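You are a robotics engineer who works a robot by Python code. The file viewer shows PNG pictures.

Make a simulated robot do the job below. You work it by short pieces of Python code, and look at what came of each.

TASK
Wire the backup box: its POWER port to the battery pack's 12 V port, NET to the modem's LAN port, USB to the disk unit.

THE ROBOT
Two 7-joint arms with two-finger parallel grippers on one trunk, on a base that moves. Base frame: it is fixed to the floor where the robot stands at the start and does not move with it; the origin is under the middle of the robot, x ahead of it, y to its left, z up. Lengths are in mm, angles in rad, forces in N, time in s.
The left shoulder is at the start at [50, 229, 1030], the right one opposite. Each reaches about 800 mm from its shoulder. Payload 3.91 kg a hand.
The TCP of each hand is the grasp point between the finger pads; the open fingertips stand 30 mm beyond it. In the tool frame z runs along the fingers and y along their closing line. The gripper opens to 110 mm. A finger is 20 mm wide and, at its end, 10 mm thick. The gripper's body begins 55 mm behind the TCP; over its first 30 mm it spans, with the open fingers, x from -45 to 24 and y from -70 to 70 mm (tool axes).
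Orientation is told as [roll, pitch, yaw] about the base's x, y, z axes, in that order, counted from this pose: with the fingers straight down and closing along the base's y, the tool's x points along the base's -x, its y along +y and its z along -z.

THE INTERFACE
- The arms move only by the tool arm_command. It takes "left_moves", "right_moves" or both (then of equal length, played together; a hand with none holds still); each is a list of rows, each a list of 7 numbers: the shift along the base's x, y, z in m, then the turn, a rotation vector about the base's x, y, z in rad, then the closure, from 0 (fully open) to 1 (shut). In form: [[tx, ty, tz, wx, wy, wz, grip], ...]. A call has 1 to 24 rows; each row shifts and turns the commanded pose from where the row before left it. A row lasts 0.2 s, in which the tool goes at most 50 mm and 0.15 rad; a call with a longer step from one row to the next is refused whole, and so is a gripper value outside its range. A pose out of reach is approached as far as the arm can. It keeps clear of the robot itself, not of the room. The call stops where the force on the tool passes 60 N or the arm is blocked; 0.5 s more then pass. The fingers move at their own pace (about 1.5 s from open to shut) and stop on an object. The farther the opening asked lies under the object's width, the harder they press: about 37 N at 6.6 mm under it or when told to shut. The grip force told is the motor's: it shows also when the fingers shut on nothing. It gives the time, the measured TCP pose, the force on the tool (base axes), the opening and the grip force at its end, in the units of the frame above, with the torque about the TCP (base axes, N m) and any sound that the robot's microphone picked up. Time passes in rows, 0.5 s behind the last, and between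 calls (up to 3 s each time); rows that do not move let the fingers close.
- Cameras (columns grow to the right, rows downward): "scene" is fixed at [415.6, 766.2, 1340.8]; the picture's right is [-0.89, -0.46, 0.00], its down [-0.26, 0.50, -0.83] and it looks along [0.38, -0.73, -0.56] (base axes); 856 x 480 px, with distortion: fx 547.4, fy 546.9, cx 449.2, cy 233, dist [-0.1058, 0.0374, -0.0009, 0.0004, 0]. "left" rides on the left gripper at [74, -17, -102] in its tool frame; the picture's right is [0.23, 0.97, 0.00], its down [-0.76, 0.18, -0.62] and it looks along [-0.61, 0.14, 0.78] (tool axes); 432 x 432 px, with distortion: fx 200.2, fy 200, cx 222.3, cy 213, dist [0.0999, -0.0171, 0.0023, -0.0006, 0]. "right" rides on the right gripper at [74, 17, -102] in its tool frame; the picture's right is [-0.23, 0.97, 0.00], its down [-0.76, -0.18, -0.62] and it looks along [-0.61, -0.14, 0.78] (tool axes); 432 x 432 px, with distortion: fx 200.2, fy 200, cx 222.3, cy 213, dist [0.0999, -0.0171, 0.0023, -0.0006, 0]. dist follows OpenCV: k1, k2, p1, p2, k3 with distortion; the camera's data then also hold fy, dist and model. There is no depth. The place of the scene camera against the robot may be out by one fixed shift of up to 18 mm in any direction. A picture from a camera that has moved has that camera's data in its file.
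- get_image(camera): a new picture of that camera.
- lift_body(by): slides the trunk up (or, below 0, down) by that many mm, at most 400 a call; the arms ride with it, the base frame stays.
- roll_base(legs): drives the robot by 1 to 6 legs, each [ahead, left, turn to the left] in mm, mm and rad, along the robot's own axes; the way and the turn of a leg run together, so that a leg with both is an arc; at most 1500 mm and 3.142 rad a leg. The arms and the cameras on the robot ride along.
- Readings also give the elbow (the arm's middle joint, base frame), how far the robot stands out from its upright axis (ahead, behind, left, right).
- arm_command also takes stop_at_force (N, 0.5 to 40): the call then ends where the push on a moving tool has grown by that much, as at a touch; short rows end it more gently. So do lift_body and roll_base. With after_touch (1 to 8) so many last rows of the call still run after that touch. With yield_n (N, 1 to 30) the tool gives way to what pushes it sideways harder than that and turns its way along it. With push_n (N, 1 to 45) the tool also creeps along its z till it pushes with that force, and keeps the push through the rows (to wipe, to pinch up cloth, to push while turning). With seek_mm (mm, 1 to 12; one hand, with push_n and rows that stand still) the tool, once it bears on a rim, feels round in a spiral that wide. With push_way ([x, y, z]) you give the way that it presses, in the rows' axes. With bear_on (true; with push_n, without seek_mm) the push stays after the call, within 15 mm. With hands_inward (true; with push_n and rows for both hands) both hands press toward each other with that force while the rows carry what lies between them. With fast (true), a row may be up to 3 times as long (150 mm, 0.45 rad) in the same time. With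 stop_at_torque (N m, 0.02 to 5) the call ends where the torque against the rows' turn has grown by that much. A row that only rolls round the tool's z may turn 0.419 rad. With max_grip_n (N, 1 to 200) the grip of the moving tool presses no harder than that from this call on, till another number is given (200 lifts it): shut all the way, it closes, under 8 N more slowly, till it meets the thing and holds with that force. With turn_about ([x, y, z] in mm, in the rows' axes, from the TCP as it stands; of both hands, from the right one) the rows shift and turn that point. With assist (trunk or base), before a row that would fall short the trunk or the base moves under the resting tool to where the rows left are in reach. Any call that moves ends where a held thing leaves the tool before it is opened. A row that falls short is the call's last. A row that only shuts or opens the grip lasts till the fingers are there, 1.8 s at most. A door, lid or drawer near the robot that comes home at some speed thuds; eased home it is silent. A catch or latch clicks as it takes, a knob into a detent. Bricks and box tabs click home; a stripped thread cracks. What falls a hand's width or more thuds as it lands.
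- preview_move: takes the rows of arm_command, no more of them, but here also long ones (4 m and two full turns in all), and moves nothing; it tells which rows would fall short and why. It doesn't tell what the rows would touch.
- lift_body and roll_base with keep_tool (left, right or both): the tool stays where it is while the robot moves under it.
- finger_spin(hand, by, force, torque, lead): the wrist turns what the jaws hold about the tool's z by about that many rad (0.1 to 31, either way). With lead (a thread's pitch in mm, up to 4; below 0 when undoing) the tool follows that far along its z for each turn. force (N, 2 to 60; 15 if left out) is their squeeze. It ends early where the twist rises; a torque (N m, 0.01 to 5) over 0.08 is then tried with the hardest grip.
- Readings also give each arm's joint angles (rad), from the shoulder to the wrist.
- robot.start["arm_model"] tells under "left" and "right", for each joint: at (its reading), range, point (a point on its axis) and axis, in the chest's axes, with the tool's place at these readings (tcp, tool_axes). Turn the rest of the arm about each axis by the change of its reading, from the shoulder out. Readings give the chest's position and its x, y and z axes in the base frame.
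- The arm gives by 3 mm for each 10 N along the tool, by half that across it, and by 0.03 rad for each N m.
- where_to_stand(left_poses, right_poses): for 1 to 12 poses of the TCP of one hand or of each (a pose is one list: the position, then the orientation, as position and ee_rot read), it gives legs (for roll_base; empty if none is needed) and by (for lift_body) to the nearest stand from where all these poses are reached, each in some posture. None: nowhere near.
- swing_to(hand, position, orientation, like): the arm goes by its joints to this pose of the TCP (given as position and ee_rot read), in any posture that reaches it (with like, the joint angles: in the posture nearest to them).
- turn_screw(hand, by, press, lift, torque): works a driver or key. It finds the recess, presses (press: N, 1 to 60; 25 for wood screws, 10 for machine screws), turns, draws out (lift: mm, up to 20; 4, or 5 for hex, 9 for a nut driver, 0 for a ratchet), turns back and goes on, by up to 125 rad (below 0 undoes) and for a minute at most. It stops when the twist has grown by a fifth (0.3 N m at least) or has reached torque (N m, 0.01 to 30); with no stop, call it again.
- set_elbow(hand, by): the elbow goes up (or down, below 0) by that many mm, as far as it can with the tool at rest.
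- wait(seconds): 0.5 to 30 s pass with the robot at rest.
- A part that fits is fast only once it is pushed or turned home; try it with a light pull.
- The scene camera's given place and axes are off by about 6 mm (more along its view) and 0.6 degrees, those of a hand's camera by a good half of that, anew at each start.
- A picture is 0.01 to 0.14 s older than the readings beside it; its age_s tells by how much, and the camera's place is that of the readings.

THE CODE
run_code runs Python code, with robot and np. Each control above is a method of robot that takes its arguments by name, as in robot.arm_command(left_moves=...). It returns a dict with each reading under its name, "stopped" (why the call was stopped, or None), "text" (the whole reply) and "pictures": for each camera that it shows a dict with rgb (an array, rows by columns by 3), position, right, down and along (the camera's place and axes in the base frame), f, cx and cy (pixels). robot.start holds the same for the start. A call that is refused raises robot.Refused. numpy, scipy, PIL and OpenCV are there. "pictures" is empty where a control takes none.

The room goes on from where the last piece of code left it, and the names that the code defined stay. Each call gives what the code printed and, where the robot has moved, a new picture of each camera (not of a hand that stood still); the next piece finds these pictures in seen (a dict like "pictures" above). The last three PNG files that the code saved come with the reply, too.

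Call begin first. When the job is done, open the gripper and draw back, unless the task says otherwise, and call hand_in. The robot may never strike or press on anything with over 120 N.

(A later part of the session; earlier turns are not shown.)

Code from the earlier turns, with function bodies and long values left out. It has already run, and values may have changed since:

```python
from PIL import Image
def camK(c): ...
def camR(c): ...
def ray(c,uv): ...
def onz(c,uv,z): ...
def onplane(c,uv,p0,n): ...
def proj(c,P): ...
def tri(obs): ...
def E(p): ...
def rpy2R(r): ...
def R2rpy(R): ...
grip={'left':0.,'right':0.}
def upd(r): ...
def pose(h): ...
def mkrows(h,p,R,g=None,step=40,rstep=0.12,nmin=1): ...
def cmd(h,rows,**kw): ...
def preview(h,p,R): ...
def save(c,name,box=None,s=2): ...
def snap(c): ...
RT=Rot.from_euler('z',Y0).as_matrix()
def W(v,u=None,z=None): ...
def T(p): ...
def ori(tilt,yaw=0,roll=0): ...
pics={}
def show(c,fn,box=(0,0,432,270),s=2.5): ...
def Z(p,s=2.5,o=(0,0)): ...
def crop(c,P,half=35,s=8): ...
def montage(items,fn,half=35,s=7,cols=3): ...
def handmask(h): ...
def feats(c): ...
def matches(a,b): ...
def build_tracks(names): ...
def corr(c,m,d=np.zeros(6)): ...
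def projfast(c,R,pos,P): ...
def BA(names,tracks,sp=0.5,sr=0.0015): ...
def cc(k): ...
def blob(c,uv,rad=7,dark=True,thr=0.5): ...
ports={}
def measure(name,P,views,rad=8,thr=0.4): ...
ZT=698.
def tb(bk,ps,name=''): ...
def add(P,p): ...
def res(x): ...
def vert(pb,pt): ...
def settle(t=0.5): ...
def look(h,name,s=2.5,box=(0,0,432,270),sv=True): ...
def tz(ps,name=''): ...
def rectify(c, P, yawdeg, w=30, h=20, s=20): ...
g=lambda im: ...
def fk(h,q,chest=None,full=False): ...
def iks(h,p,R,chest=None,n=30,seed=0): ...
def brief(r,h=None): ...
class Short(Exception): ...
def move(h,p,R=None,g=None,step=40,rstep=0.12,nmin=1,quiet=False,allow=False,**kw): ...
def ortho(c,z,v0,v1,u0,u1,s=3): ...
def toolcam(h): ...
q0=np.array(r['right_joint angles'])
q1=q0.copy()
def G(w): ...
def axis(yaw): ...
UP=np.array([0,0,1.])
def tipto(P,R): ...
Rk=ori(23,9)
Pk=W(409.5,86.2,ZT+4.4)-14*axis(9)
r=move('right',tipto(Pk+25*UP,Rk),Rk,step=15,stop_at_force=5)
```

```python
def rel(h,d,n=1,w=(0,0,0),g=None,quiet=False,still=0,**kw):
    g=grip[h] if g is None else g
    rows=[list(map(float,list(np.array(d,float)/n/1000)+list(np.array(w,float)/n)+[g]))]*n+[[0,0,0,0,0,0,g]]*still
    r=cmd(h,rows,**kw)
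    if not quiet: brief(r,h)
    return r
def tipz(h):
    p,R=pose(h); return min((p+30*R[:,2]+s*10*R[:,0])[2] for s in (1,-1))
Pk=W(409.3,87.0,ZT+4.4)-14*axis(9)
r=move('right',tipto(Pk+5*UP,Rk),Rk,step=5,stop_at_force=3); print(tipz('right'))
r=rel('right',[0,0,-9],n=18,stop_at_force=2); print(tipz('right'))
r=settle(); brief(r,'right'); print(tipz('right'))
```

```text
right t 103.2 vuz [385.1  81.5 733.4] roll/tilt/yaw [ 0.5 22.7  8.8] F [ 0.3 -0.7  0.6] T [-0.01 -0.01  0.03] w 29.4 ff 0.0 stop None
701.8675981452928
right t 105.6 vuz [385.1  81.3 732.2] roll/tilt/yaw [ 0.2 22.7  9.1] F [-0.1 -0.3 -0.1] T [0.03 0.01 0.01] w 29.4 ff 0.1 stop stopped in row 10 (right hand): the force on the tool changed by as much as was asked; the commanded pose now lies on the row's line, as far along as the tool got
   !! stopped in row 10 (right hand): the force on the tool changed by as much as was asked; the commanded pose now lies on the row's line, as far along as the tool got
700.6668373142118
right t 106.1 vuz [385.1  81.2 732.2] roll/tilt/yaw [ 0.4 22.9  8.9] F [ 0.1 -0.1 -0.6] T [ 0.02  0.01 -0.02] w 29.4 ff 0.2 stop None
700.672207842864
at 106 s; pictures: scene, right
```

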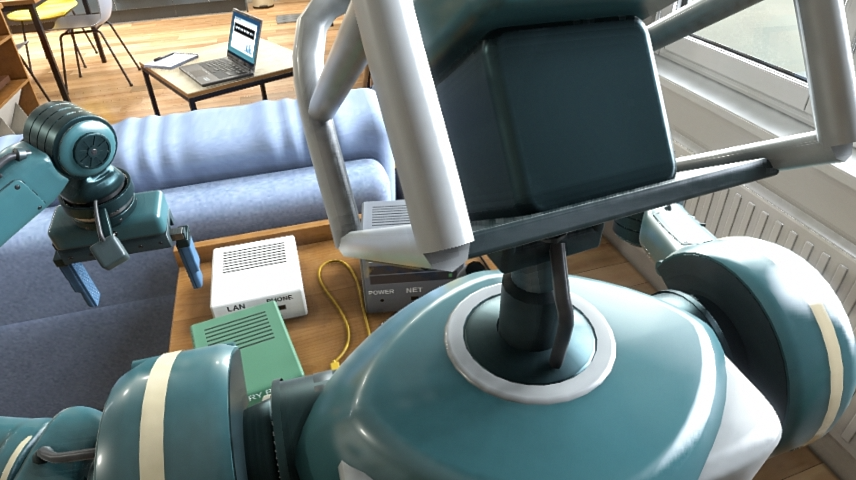

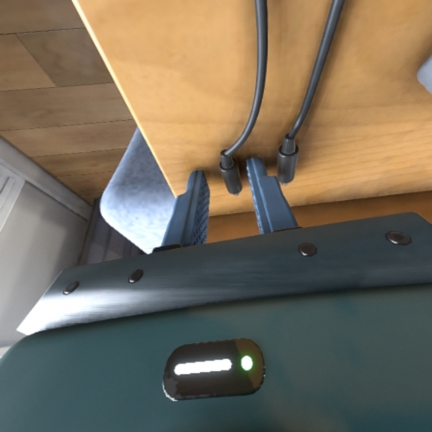

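```python
for i in range(3):
    r=rel('right',[0,0,-0.7],still=4); print(tipz('right'), fk('right',r['right_joint angles'])[0][2])
c=look('right','k4',box=(170,110,330,240),s=6)
for i in range(3):
    r=rel('right',[0,0,0.7],still=4); print(tipz('right'), fk('right',r['right_joint angles'])[0][2])
```

```text
right t 107.2 vuz [385.1  81.2 732.2] roll/tilt/yaw [ 0.2 22.8  9.1] F [0.4 0.5 2.3] T [-0.04  0.01  0.  ] w 29.4 ff 0.0 stop None
700.6693271722921 732.4493657563833
right t 108.3 vuz [385.   81.2 732.2] roll/tilt/yaw [ 0.2 22.9  9.1] F [ 0.1 -0.8  1.8] T [-0.07 -0.03  0.02] w 29.4 ff 0.1 stop None
700.6742078111708 732.4558538889427
right t 109.4 vuz [385.   81.2 732.2] roll/tilt/yaw [ 0.2 22.9  9.1] F [-0.9  0.1  3.8] T [-0.04 -0.01  0.01] w 29.4 ff 0.0 stop None
700.674111099968 731.9659958678194
right t 111.0 vuz [385.   81.2 732.2] roll/tilt/yaw [ 0.2 22.9  9.1] F [-0.9  0.1  3.9] T [-0.04  0.02 -0.01] w 29.4 ff 0.1 stop None
700.674111099968 732.613094348666
right t 112.1 vuz [384.5  81.3 732.2] roll/tilt/yaw [ 0.2 23.   9.1] F [ 2.3 -0.8  2.2] T [-0.08 -0.1   0.02] w 29.5 ff 0.6 stop None
700.6792145531763 732.4431244305356
right t 113.2 vuz [384.6  81.2 732.2] roll/tilt/yaw [ 0.2 22.7  9.1] F [-1.2 -0.5  1.2] T [-0.01 -0.04  0.01] w 29.4 ff 0.0 stop None
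700.6668373142118 732.893733552625
at 113 s; pictures: scene, k4.png
```

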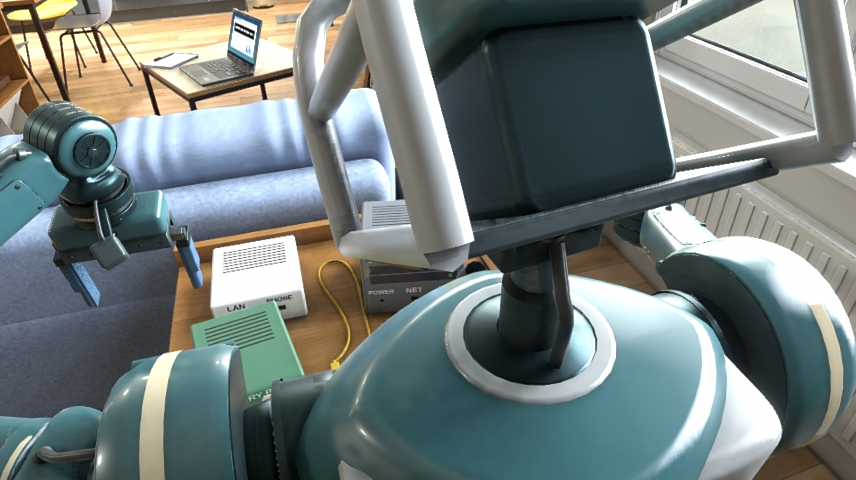

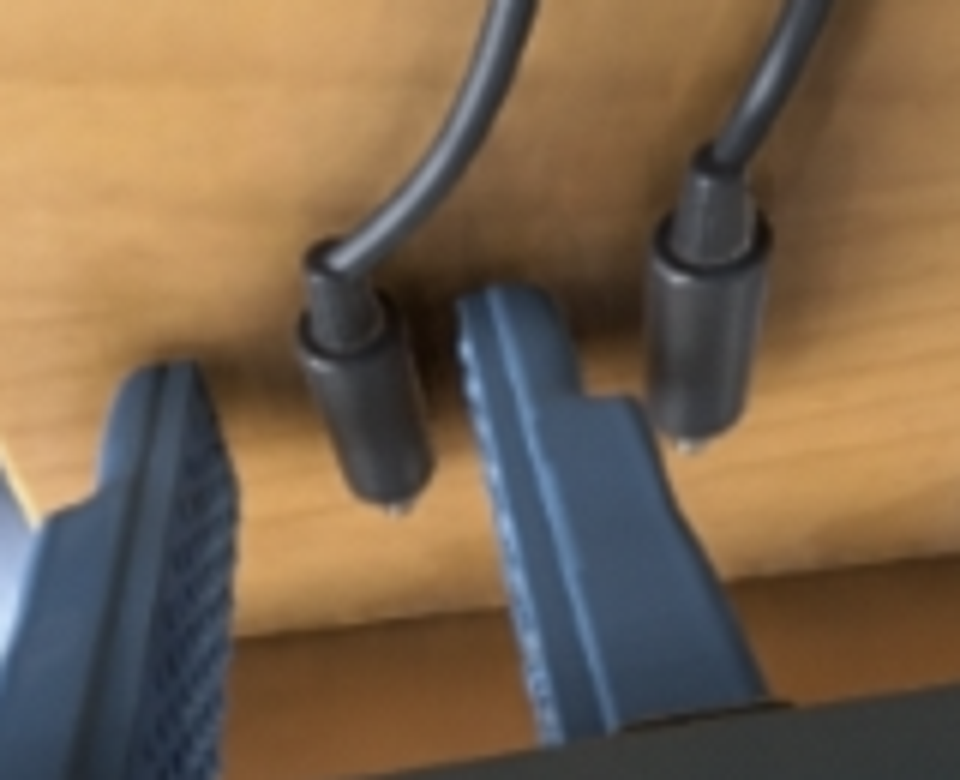

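```python
r=rel('right',np.array([0,0,1.0])+RT@[0,1.0,0],still=3); print(tipz('right'))
r=rel('right',[0,0,0],g=G(14),still=2)
r=rel('right',[0,0,0],g=1.0,still=4); print(tipz('right'))
gp=pose('right')
c=look('right','k5',box=(170,110,330,240),s=6)
r=rel('right',[0,0,30],n=4)
c=look('right','k6',box=(170,110,330,240),s=6)
```

```text
right t 114.1 vuz [384.5  81.1 732.8] roll/tilt/yaw [ 0.4 22.8  9. ] F [-0.5 -0.6 -0.3] T [ 0.02 -0.01 -0.05] w 29.4 ff 0.1 stop None
701.2697834796244
right t 115.3 vuz [384.5  81.  732.8] roll/tilt/yaw [ 0.4 22.8  9. ] F [ 0.5 -0.9  0. ] T [ 0.03 -0.01 -0.03] w 13.5 ff 0.0 stop None
right t 116.8 vuz [384.5  81.  732.8] roll/tilt/yaw [ 0.4 22.8  9. ] F [ 0.2 -0.4 -0.3] T [ 0.01 -0.02 -0.02] w 10.9 ff 37.6 stop None
701.2697834796244
right t 118.5 vuz [383.3  82.  762.4] roll/tilt/yaw [ 0.4 22.8  9. ] F [-0.3 -0.4  0.1] T [-0.01 -0.01  0.03] w 10.9 ff 37.1 stop None
at 119 s; pictures: scene, right, k5.png, k6.png
```

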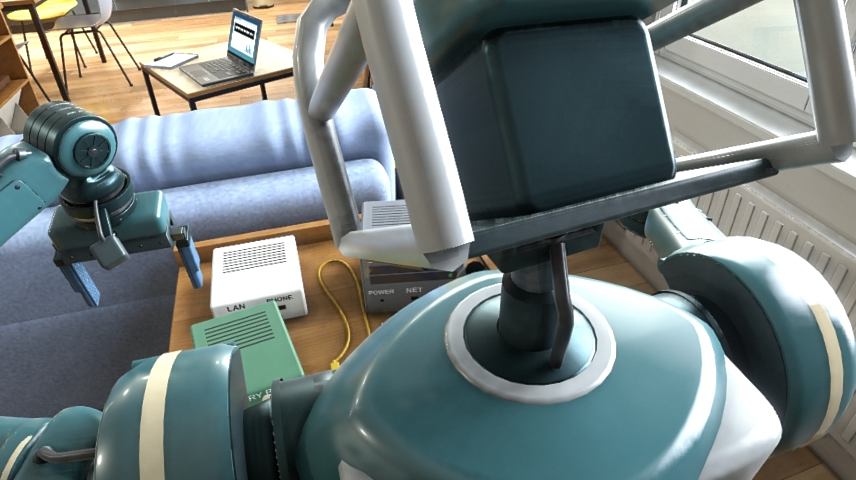

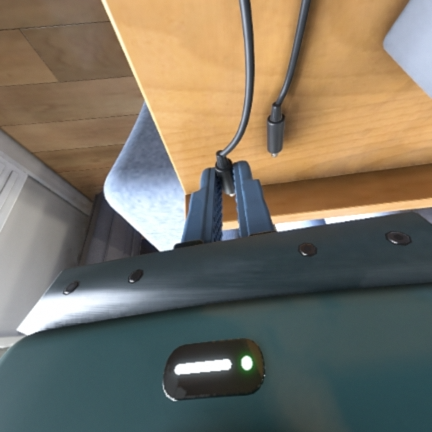

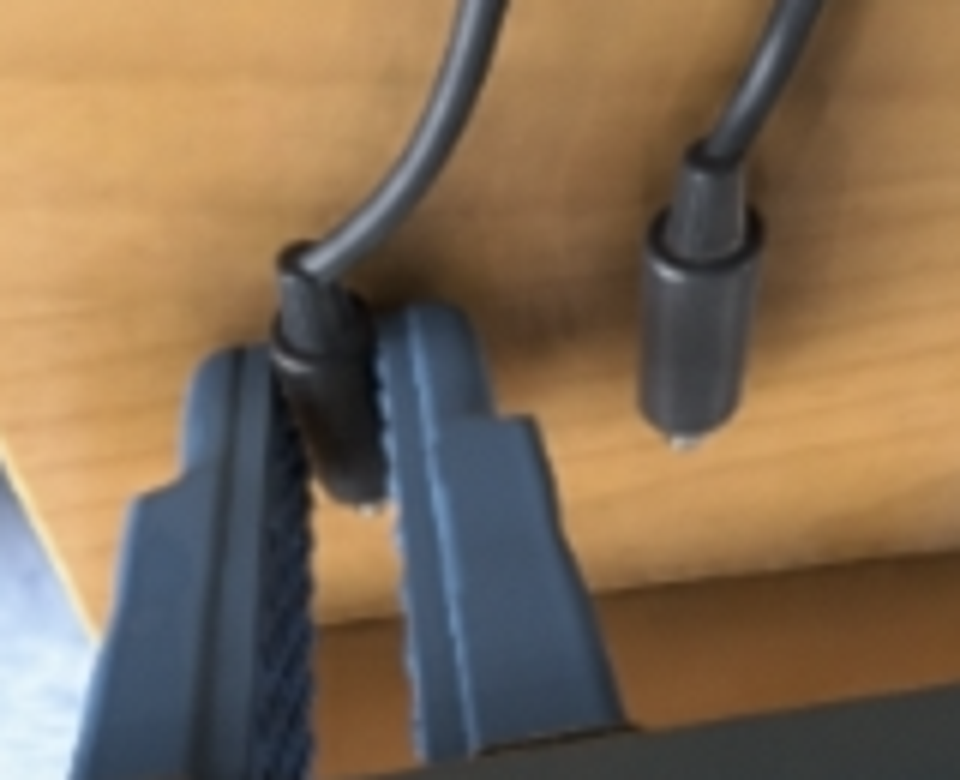

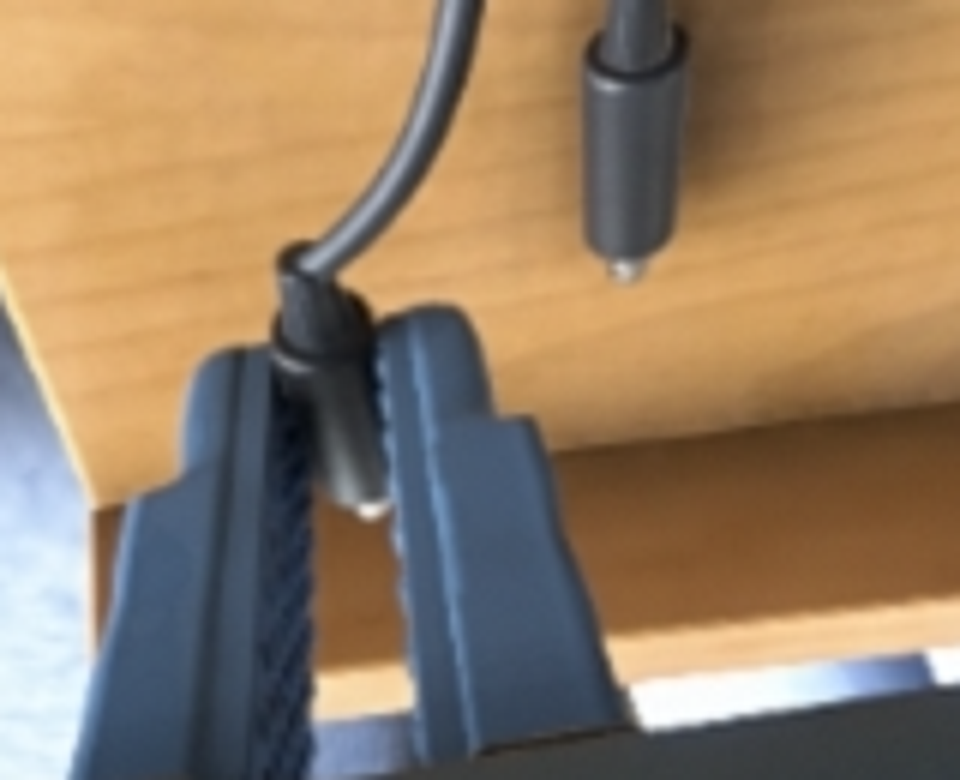

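```python
r=move('right',W(370,95,880),Rk,step=25)
r=move('right',W(270,110,1020),ori(23,0),step=25)
r=upd(robot.lift_body(by=120)); brief(r,'right')
c=look('right','k7')
```

```text
right t 120.4 vuz [371.6  94.5 879.9] roll/tilt/yaw [-0.2 22.8  9.1] F [ 0.3 -0.3  0. ] T [ 0.   -0.01  0.  ] w 10.9 ff 37.3 stop None
right t 122.4 vuz [ 269.5  110.  1020.4] roll/tilt/yaw [-0.1 23.1  0.1] F [ 0.7  0.4 -0.4] T [-0.01  0.01  0.01] w 10.9 ff 36.6 stop None
right t 124.5 vuz [ 269.5  108.4 1138.5] roll/tilt/yaw [-0.1 23.1  0.1] F [-0.1 -0.1  0.2] T [ 0.03  0.04 -0.03] w 10.9 ff 36.5 stop None
at 125 s; pictures: scene, right, left, k7.png
```

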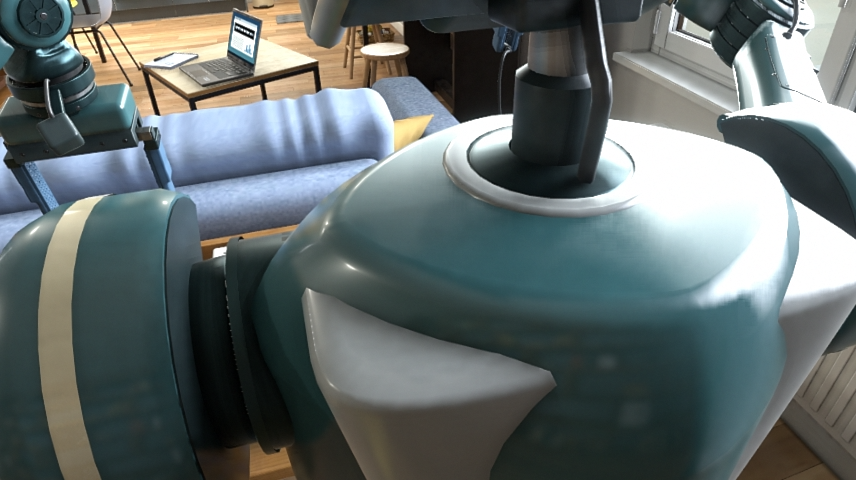

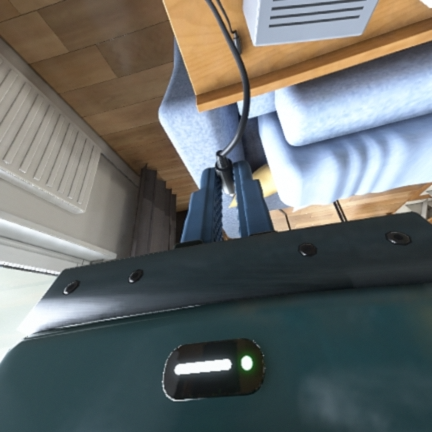

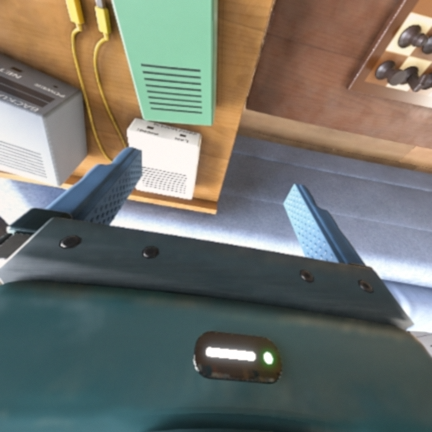

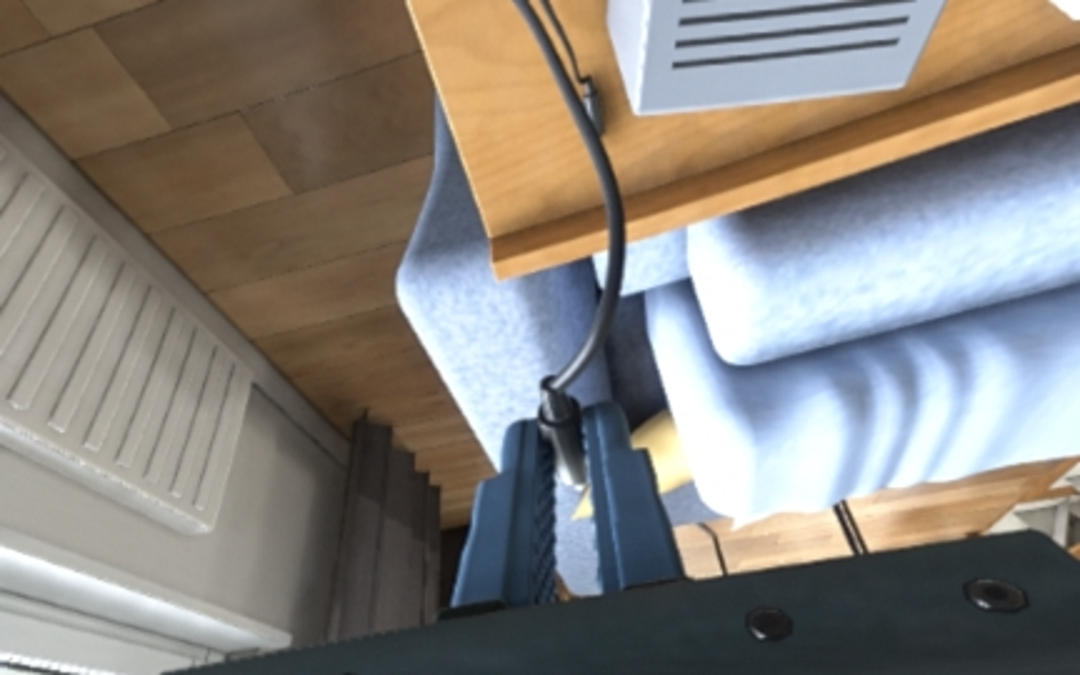

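```python
r=move('left',W(60,480,980),ori(25,-60))
r=upd(robot.lift_body(by=130)); brief(r,'right')
r=move('right',W(250,110,1350),ori(23,0),step=25)
r=move('left',W(60,480,980),ori(30,-60))
c=look('left','k8')
```

```text
left t 128.2 vuz [ 59.6 479.2 981.1] roll/tilt/yaw [  0.3  25.  -60. ] F [ 0.6  0.3 -0.1] T [-0.01 -0.    0.01] w 110.2 ff 0.1 stop None
right t 130.2 vuz [ 269.9  109.4 1268.7] roll/tilt/yaw [-0.2 23.2  0.2] F [ 0.2 -0.1  0.4] T [ 0.05 -0.05  0.01] w 10.9 ff 36.4 stop None
right t 131.8 vuz [ 249.5  109.5 1351.7] roll/tilt/yaw [ 0.1 23.4 -0.3] F [-0.2 -0.6 -0.2] T [-0.03 -0.01  0.02] w 10.9 ff 37.3 stop None
left t 133.2 vuz [ 60.5 482.5 978.8] roll/tilt/yaw [ -0.3  29.6 -59.9] F [-1.1 -0.1 -0.1] T [ 0.    0.   -0.01] w 110.2 ff 0.1 stop None
at 134 s; pictures: scene, right, left, k8.png
```

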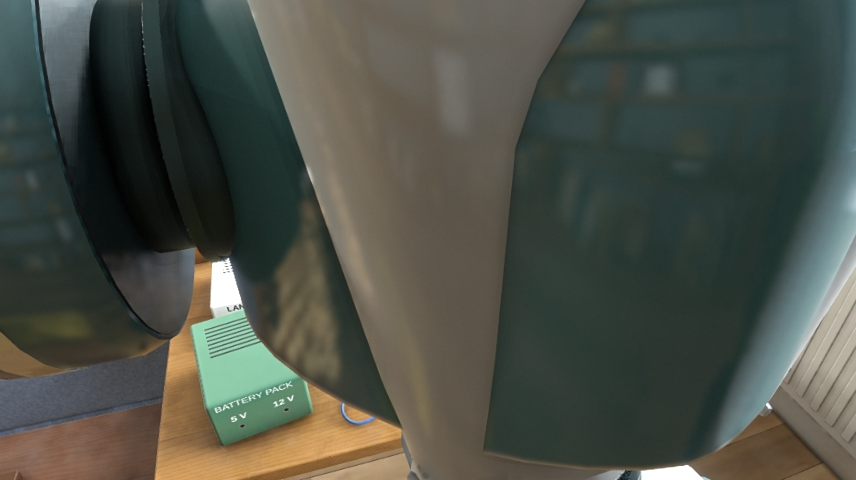

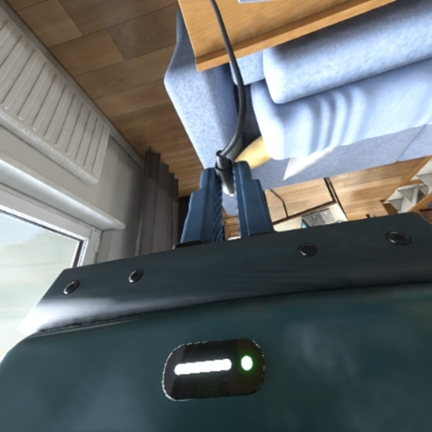

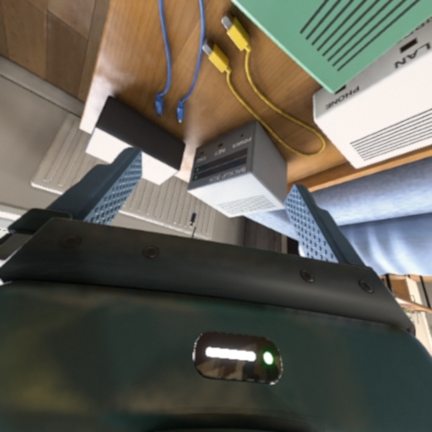

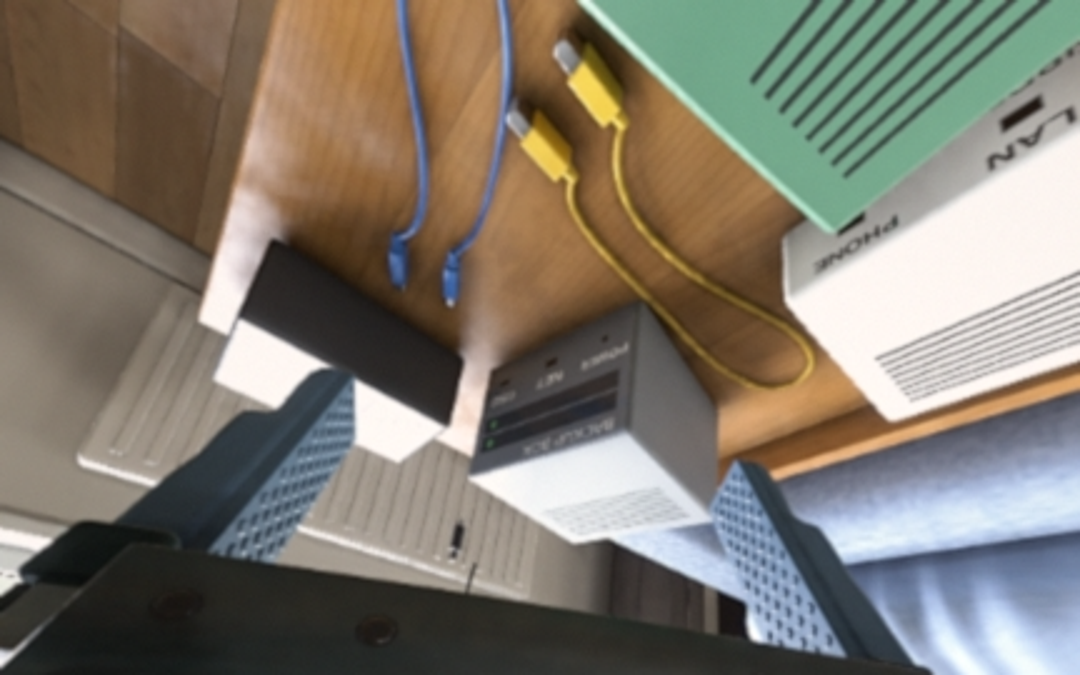

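```python
for p in [(459,520),(455,555)]: print(T(onplane(cc('k8'),Z(p),W(0,125,0),axis(90))))
r=move('right',W(130,130,1350),ori(23,0),step=15)
r=move('right',W(45,250,1350),ori(23,0),step=15)
r=move('left',W(20,480,900),ori(30,-75))
settle(2)
c=look('left','k9')
```

```text
[216.754 125.    830.803]
[220.693 125.    869.132]
right t 139.4 vuz [ 128.8  130.5 1349.2] roll/tilt/yaw [ 0.1 22.9  0. ] F [ 0.6  0.1 -0.3] T [ 0.   -0.04  0.01] w 10.9 ff 37.5 stop None
right t 142.0 vuz [  45.7  250.7 1350.4] roll/tilt/yaw [ 0.1 22.7  0.1] F [-0.1  0.4 -0.7] T [-0.01  0.02 -0.01] w 10.9 ff 36.9 stop None
left t 143.3 vuz [ 20.7 479.8 901.2] roll/tilt/yaw [  0.   30.5 -75. ] F [-0.3 -0.   0.8] T [-0.01 -0.01 -0.02] w 110.2 ff 0.1 stop None
at 146 s; pictures: scene, right, left, k9.png
```

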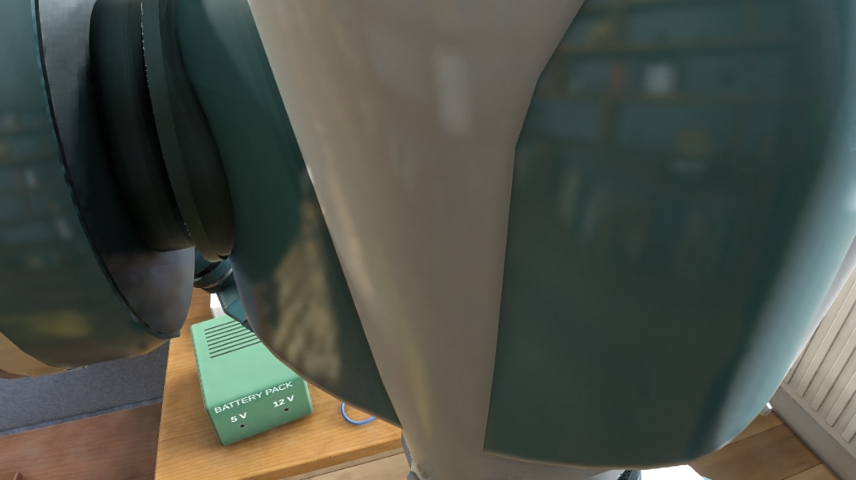

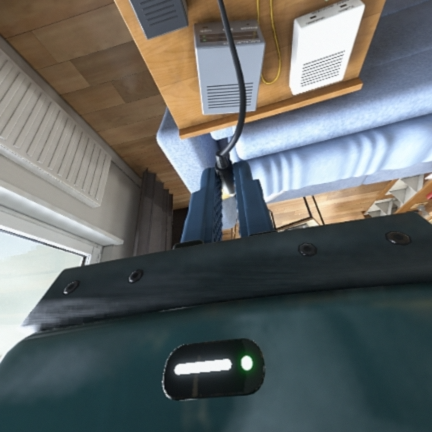

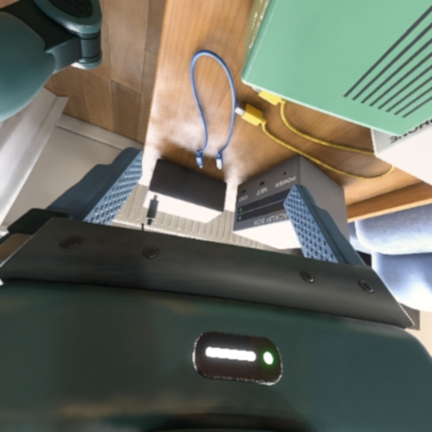

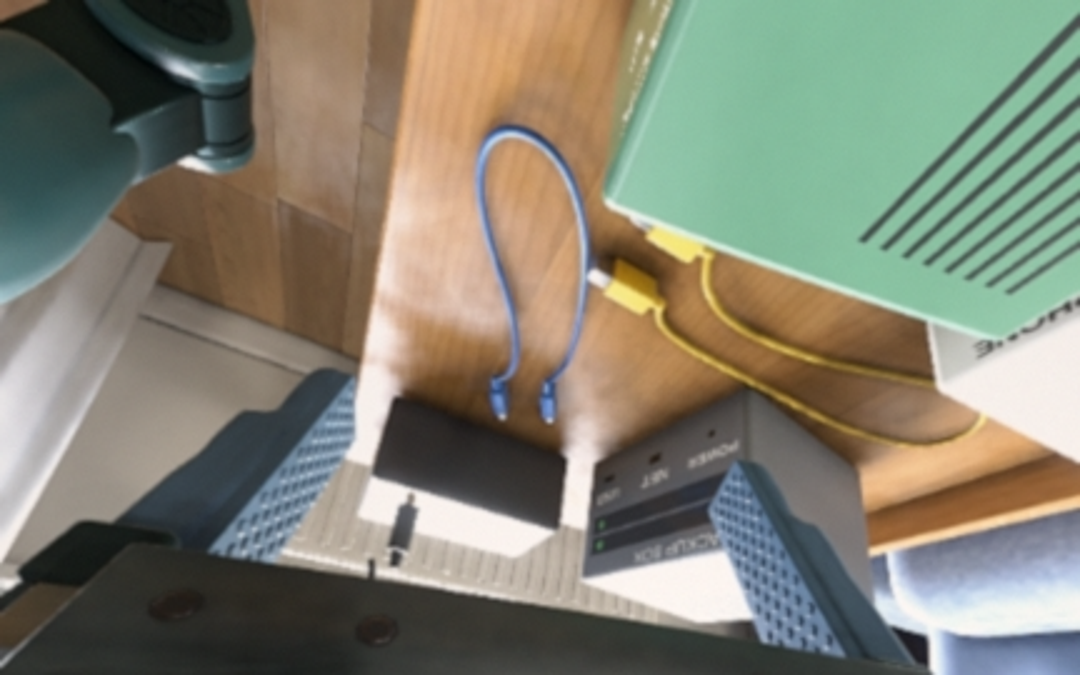

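```python
show(pics['k9'],'a.png',(120,180,200,240),12)
for p in [(411,493),(396,562)]: print(T(onplane(cc('k9'),Z(p),W(0,265,0),axis(90))))
r=move('right',W(45,250,1260),ori(23,0),step=15)
settle(2)
c=look('left','k10')
```

```text
[ 10.892 265.    813.902]
[ 12.505 265.    862.493]
right t 151.2 vuz [  44.3  249.6 1259.1] roll/tilt/yaw [-0.2 23.2  0.2] F [0.8 0.4 0.4] T [ 0.01 -0.04  0.02] w 10.9 ff 37.6 stop None
at 154 s; pictures: scene, right, a.png, k10.png
```

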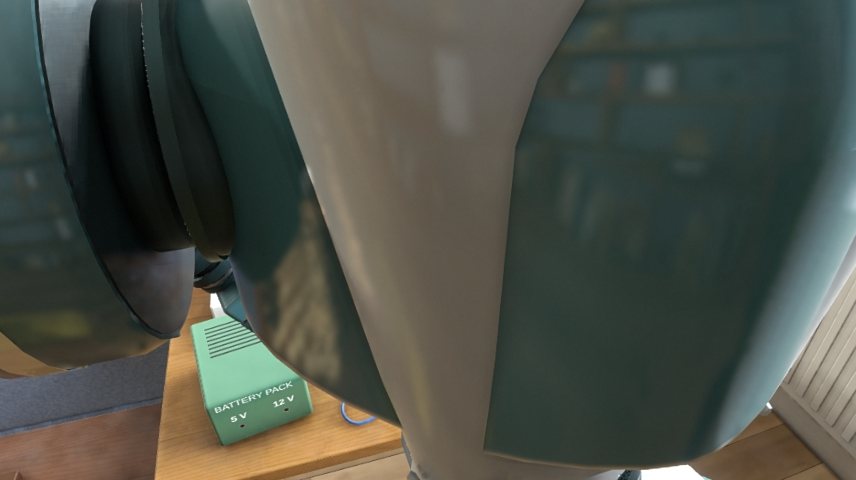

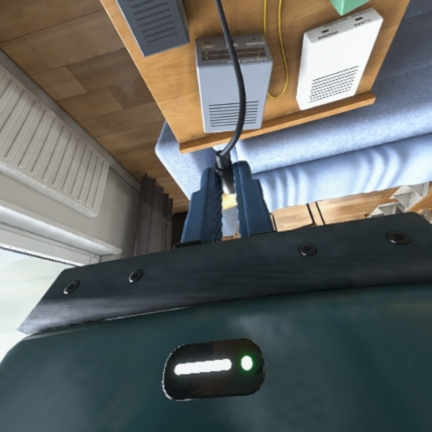

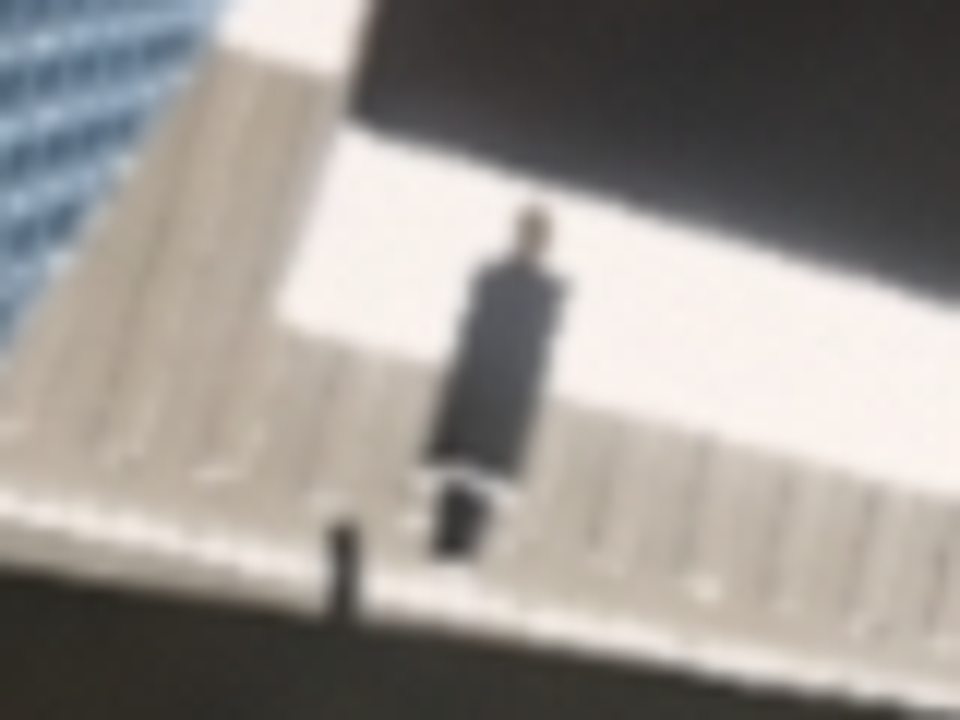

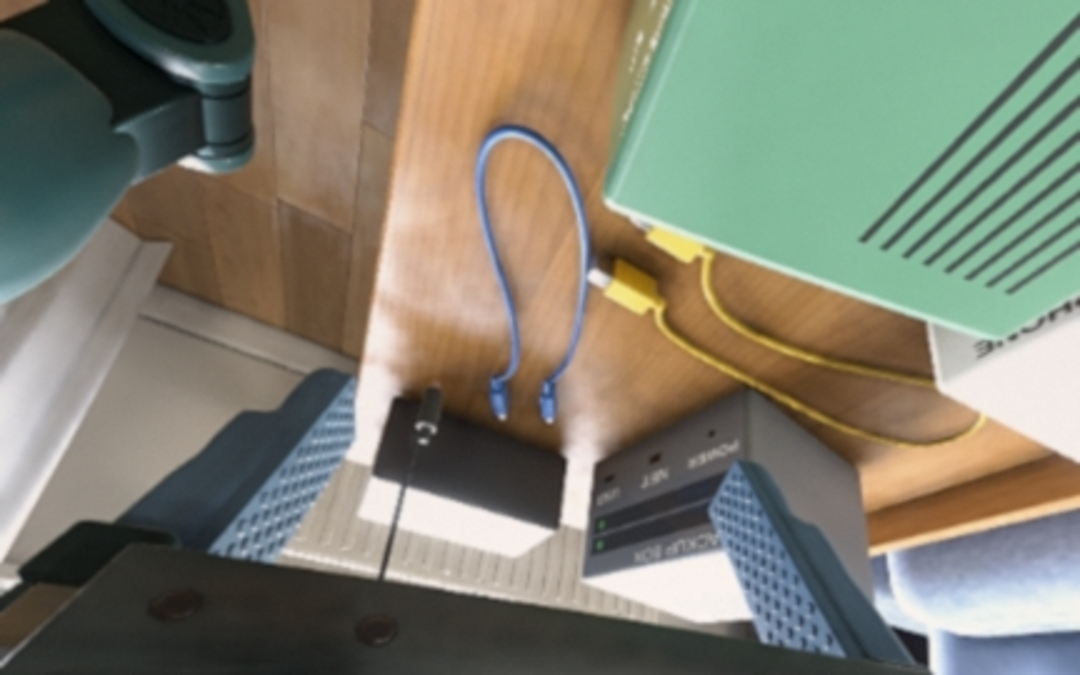

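```python
r=move('right',W(42,240,1240),ori(23,0),step=8)
r=move('right',W(42,310,1185),ori(23,0),step=8)
r=move('right',W(45,350,1130),ori(23,0),step=10)
c=look('left','k11')
```

```text
right t 158.3 vuz [  42.4  240.8 1239.4] roll/tilt/yaw [ 0.  23.1  0.1] F [0.  0.  0.6] T [-0.01 -0.01  0.02] w 10.9 ff 37.1 stop None
right t 161.2 vuz [  41.2  310.6 1187.5] roll/tilt/yaw [ 0.1 23.  -0.2] F [ 0.8 -0.9 -0.7] T [ 0.01 -0.01  0.02] w 10.9 ff 37.2 stop None
right t 163.2 vuz [  46.2  349.3 1129.3] roll/tilt/yaw [-0.1 23.  -0.2] F [-0.2 -0.2 -0.1] T [ 0.    0.   -0.03] w 10.9 ff 36.7 stop None
at 164 s; pictures: scene, right, k11.png
```

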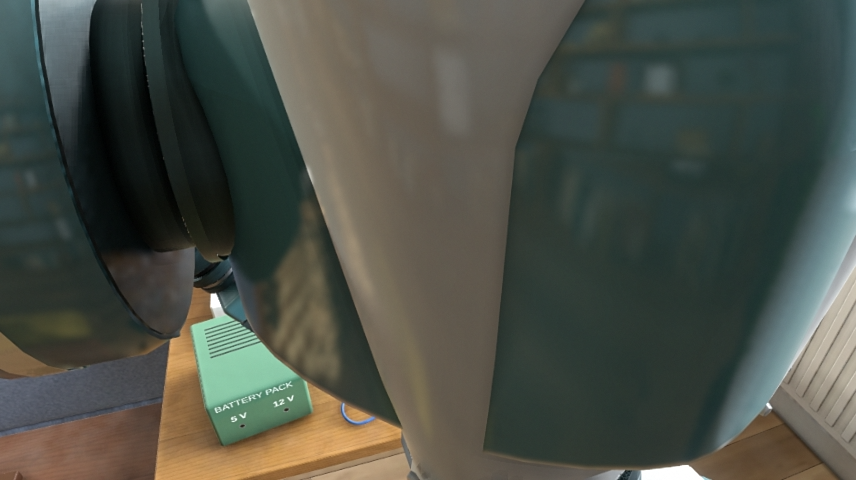

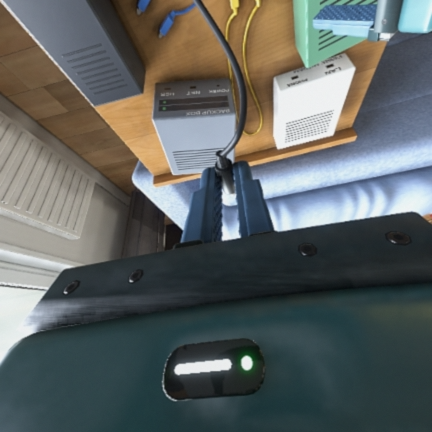

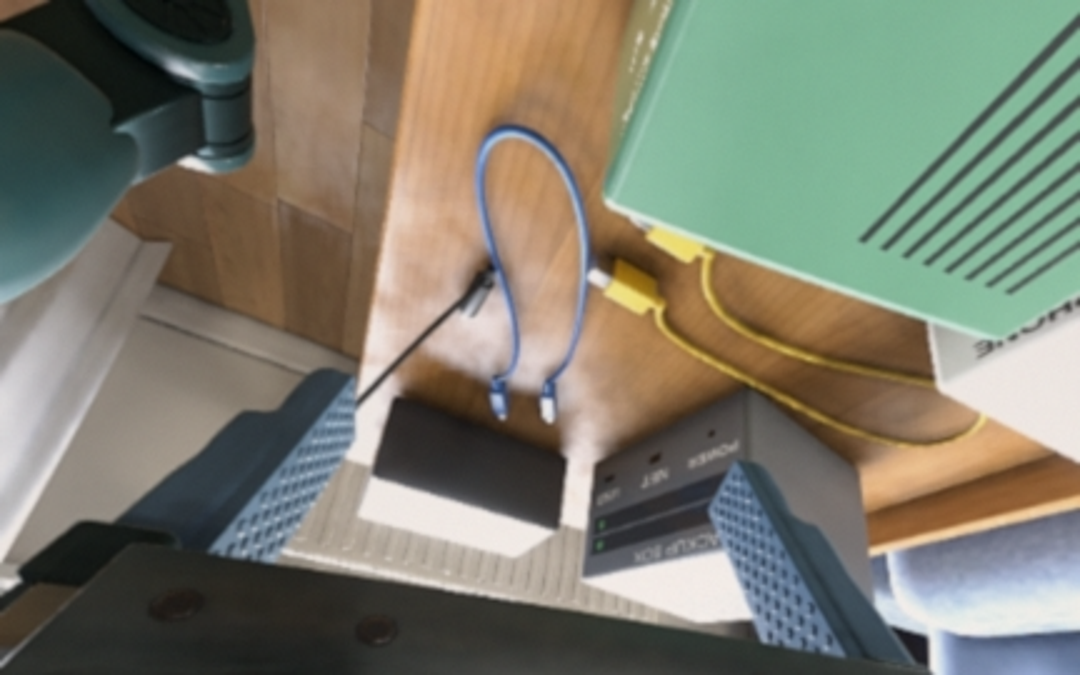

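```python
r=move('left',W(60,600,1000),ori(25,-75))
r=move('right',W(50,330,1080),ori(23,-5),step=12)
r=upd(robot.lift_body(by=-120)); brief(r)
r=move('right',W(80,290,880),ori(23,-11.25),step=12)
r=move('right',W(120,345,800),ori(23,-11.25),step=12)
c=look('right','k12')
c=look('left','k13')
```

```text
left t 166.2 vuz [ 60.  600.1 998.7] roll/tilt/yaw [  0.3  25.3 -75.3] F [-0.1 -0.8 -0.3] T [ 0.01 -0.01 -0.01] w 110.2 ff 0.0 stop None
right t 167.6 vuz [  49.1  329.6 1080.6] roll/tilt/yaw [ 0.1 23.1 -4.7] F [-0.3  0.4 -0.5] T [0.02 0.01 0.02] w 10.9 ff 36.8 stop None
left t 169.8 vuz [ 59.9 601.  879.7] roll/tilt/yaw [  0.3  25.3 -75.3] F [-0.2 -0.6 -0.2] T [0.01 0.   0.03] w 110.2 ff 0.1 stop None
right t 169.8 vuz [ 48.2 329.1 961.2] roll/tilt/yaw [ 0.1 23.1 -4.7] F [ 0.  -0.4 -1.4] T [-0.02  0.02  0.  ] w 10.9 ff 36.6 stop None
right t 171.8 vuz [ 81.2 291.1 879.5] roll/tilt/yaw [ -0.2  22.5 -11.4] F [-0.   0.1  0.1] T [0.01 0.02 0.  ] w 10.9 ff 37.2 stop None
right t 174.1 vuz [121.  345.3 799.5] roll/tilt/yaw [  0.2  23.  -11. ] F [-0.1  0.1 -0.6] T [0.03 0.03 0.  ] w 10.9 ff 37.2 stop None
at 175 s; pictures: scene, right, left, k12.png, k13.png
```

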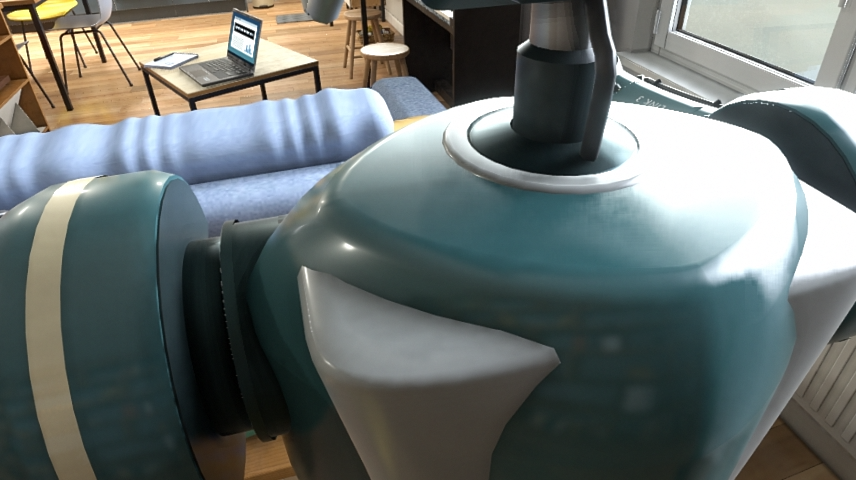

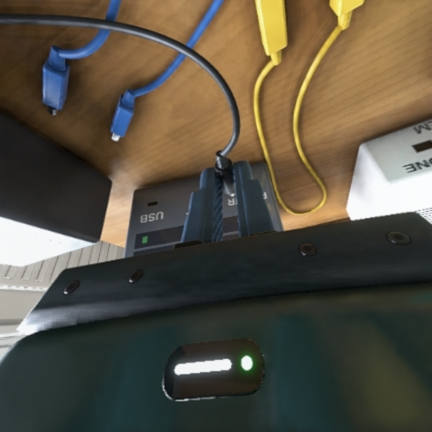

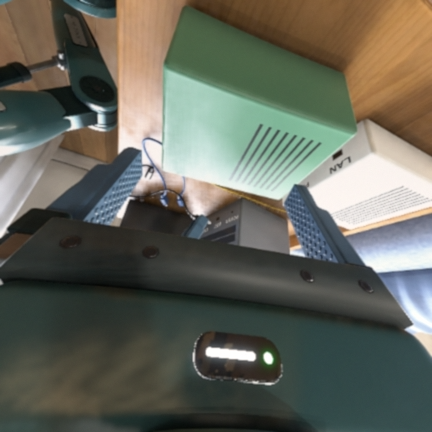

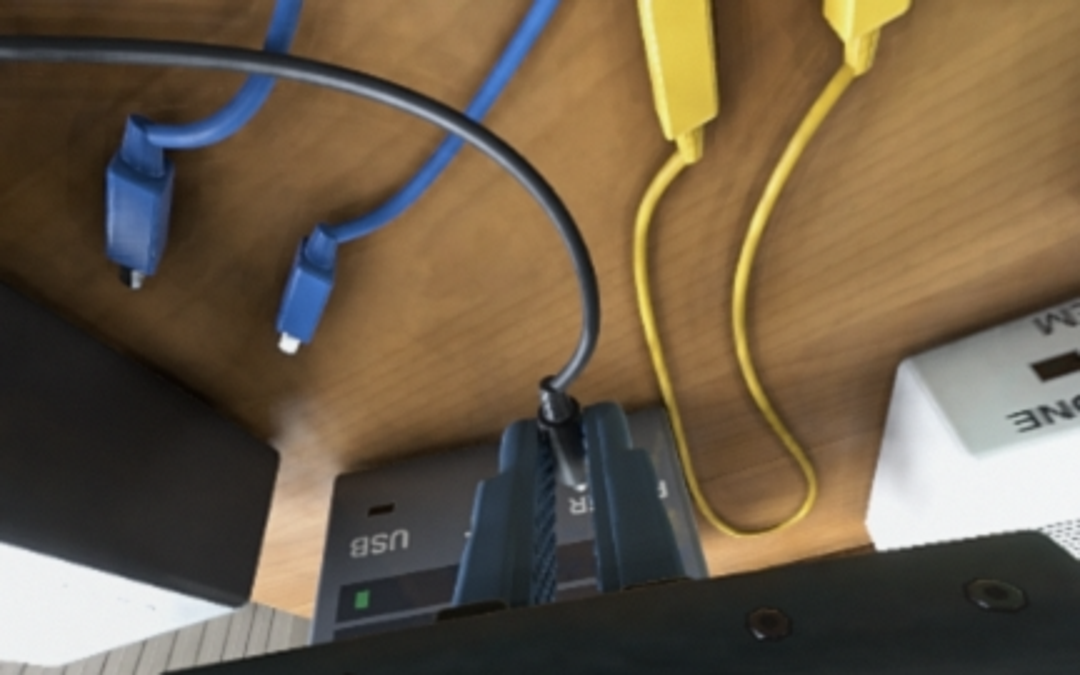

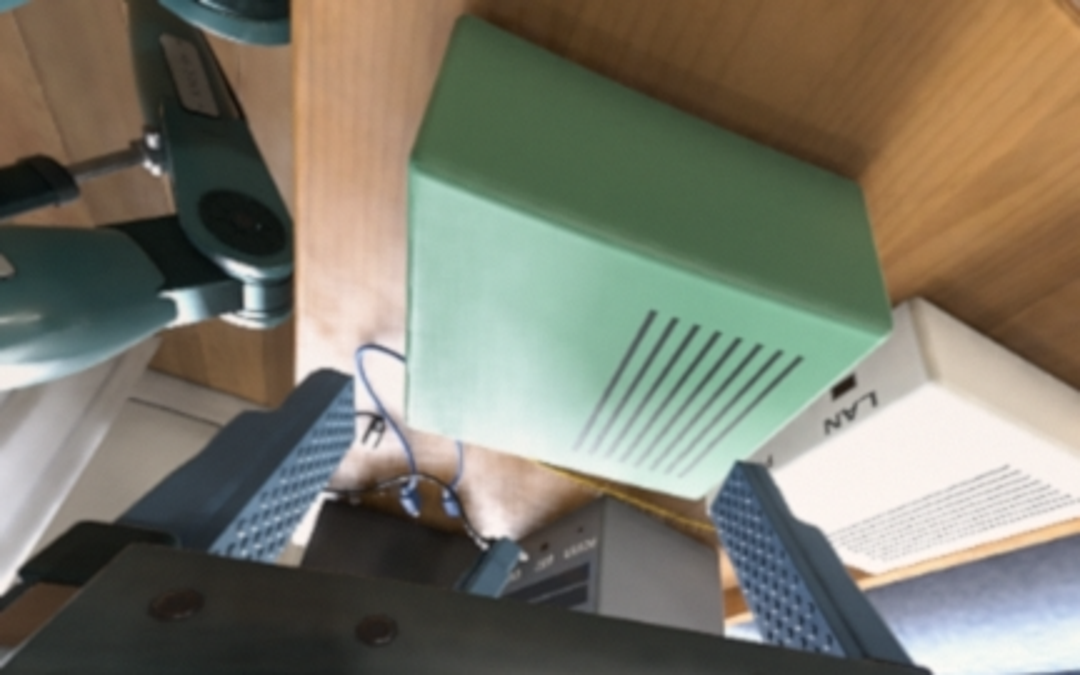

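```python
for k,p in [('k9',(250,110)),('k13',(290,240))]: print([T(onplane(cc(k),Z(p),W(0,u,0),axis(90))) for u in (330,400)])
c5=cc('k5'); p5,R5=pics['k5']['tcp']
a=onz(c5,Z((368,510),6,(170,110)),ZT+5.5); b=onz(c5,Z((298,262),6,(170,110)),ZT+5.5)
print(T(a),T(b),np.linalg.norm(a-b),R5.T@(a-p5),R5.T@(b-p5))
print('front by k3',R5.T@(W(419.5,87,ZT+5.5)-p5), 'kinematic',R5.T@(W(419.5,87,700.7+5.5)-p5))
tipT=R5.T@(W(419.5,87,ZT+6.5)-p5); tipT[1]=0
YB=-11.25; Rb=ori(22.8,YB)
def place(h,P,R,tipT,**kw): return move(h,np.array(P)-R@tipT,R,**kw)
r=place('right',ports['POWER']-25*axis(YB)+15*UP,Rb,tipT,step=15)
r=place('right',ports['POWER']-12*axis(YB),Rb,tipT,step=5,stop_at_force=3)
c=look('right','k14',box=(170,110,330,240),s=6)
r=move('left',W(170,520,880),ori(15,-95))
c=look('left','k15')
```

```text
[array([-121.551,  330.   ,  650.915]), array([-95.077, 400.   , 732.19 ])]
[array([-91.168, 330.   , 543.01 ]), array([-71.082, 400.   , 617.191])]
[419.073  84.234 703.5  ] [372.028  77.703 703.5  ] 47.49556099620981 [-20.56   -2.538  40.412] [23.214 -1.486 22.014]
front by k3 [-21.349   0.124  40.762] kinematic [-22.396   0.142  38.273]
right t 176.2 vuz [143.5 349.9 772.2] roll/tilt/yaw [  0.2  23.  -11.5] F [0.3 0.3 0.2] T [ 0.03 -0.01  0.03] w 10.9 ff 37.2 stop None
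right t 177.7 vuz [154.4 347.5 759. ] roll/tilt/yaw [ -0.3  22.9 -11.3] F [-0.2 -1.2 -0.1] T [-0.01 -0.01  0.  ] w 10.9 ff 37.0 stop None
left t 179.6 vuz [170.5 521.1 879.9] roll/tilt/yaw [ -0.4  14.5 -95. ] F [ 0.1  0.8 -0.4] T [ 0.02  0.05 -0.03] w 110.2 ff 0.0 stop None
at 180 s; pictures: scene, right, left, k14.png, k15.png
```

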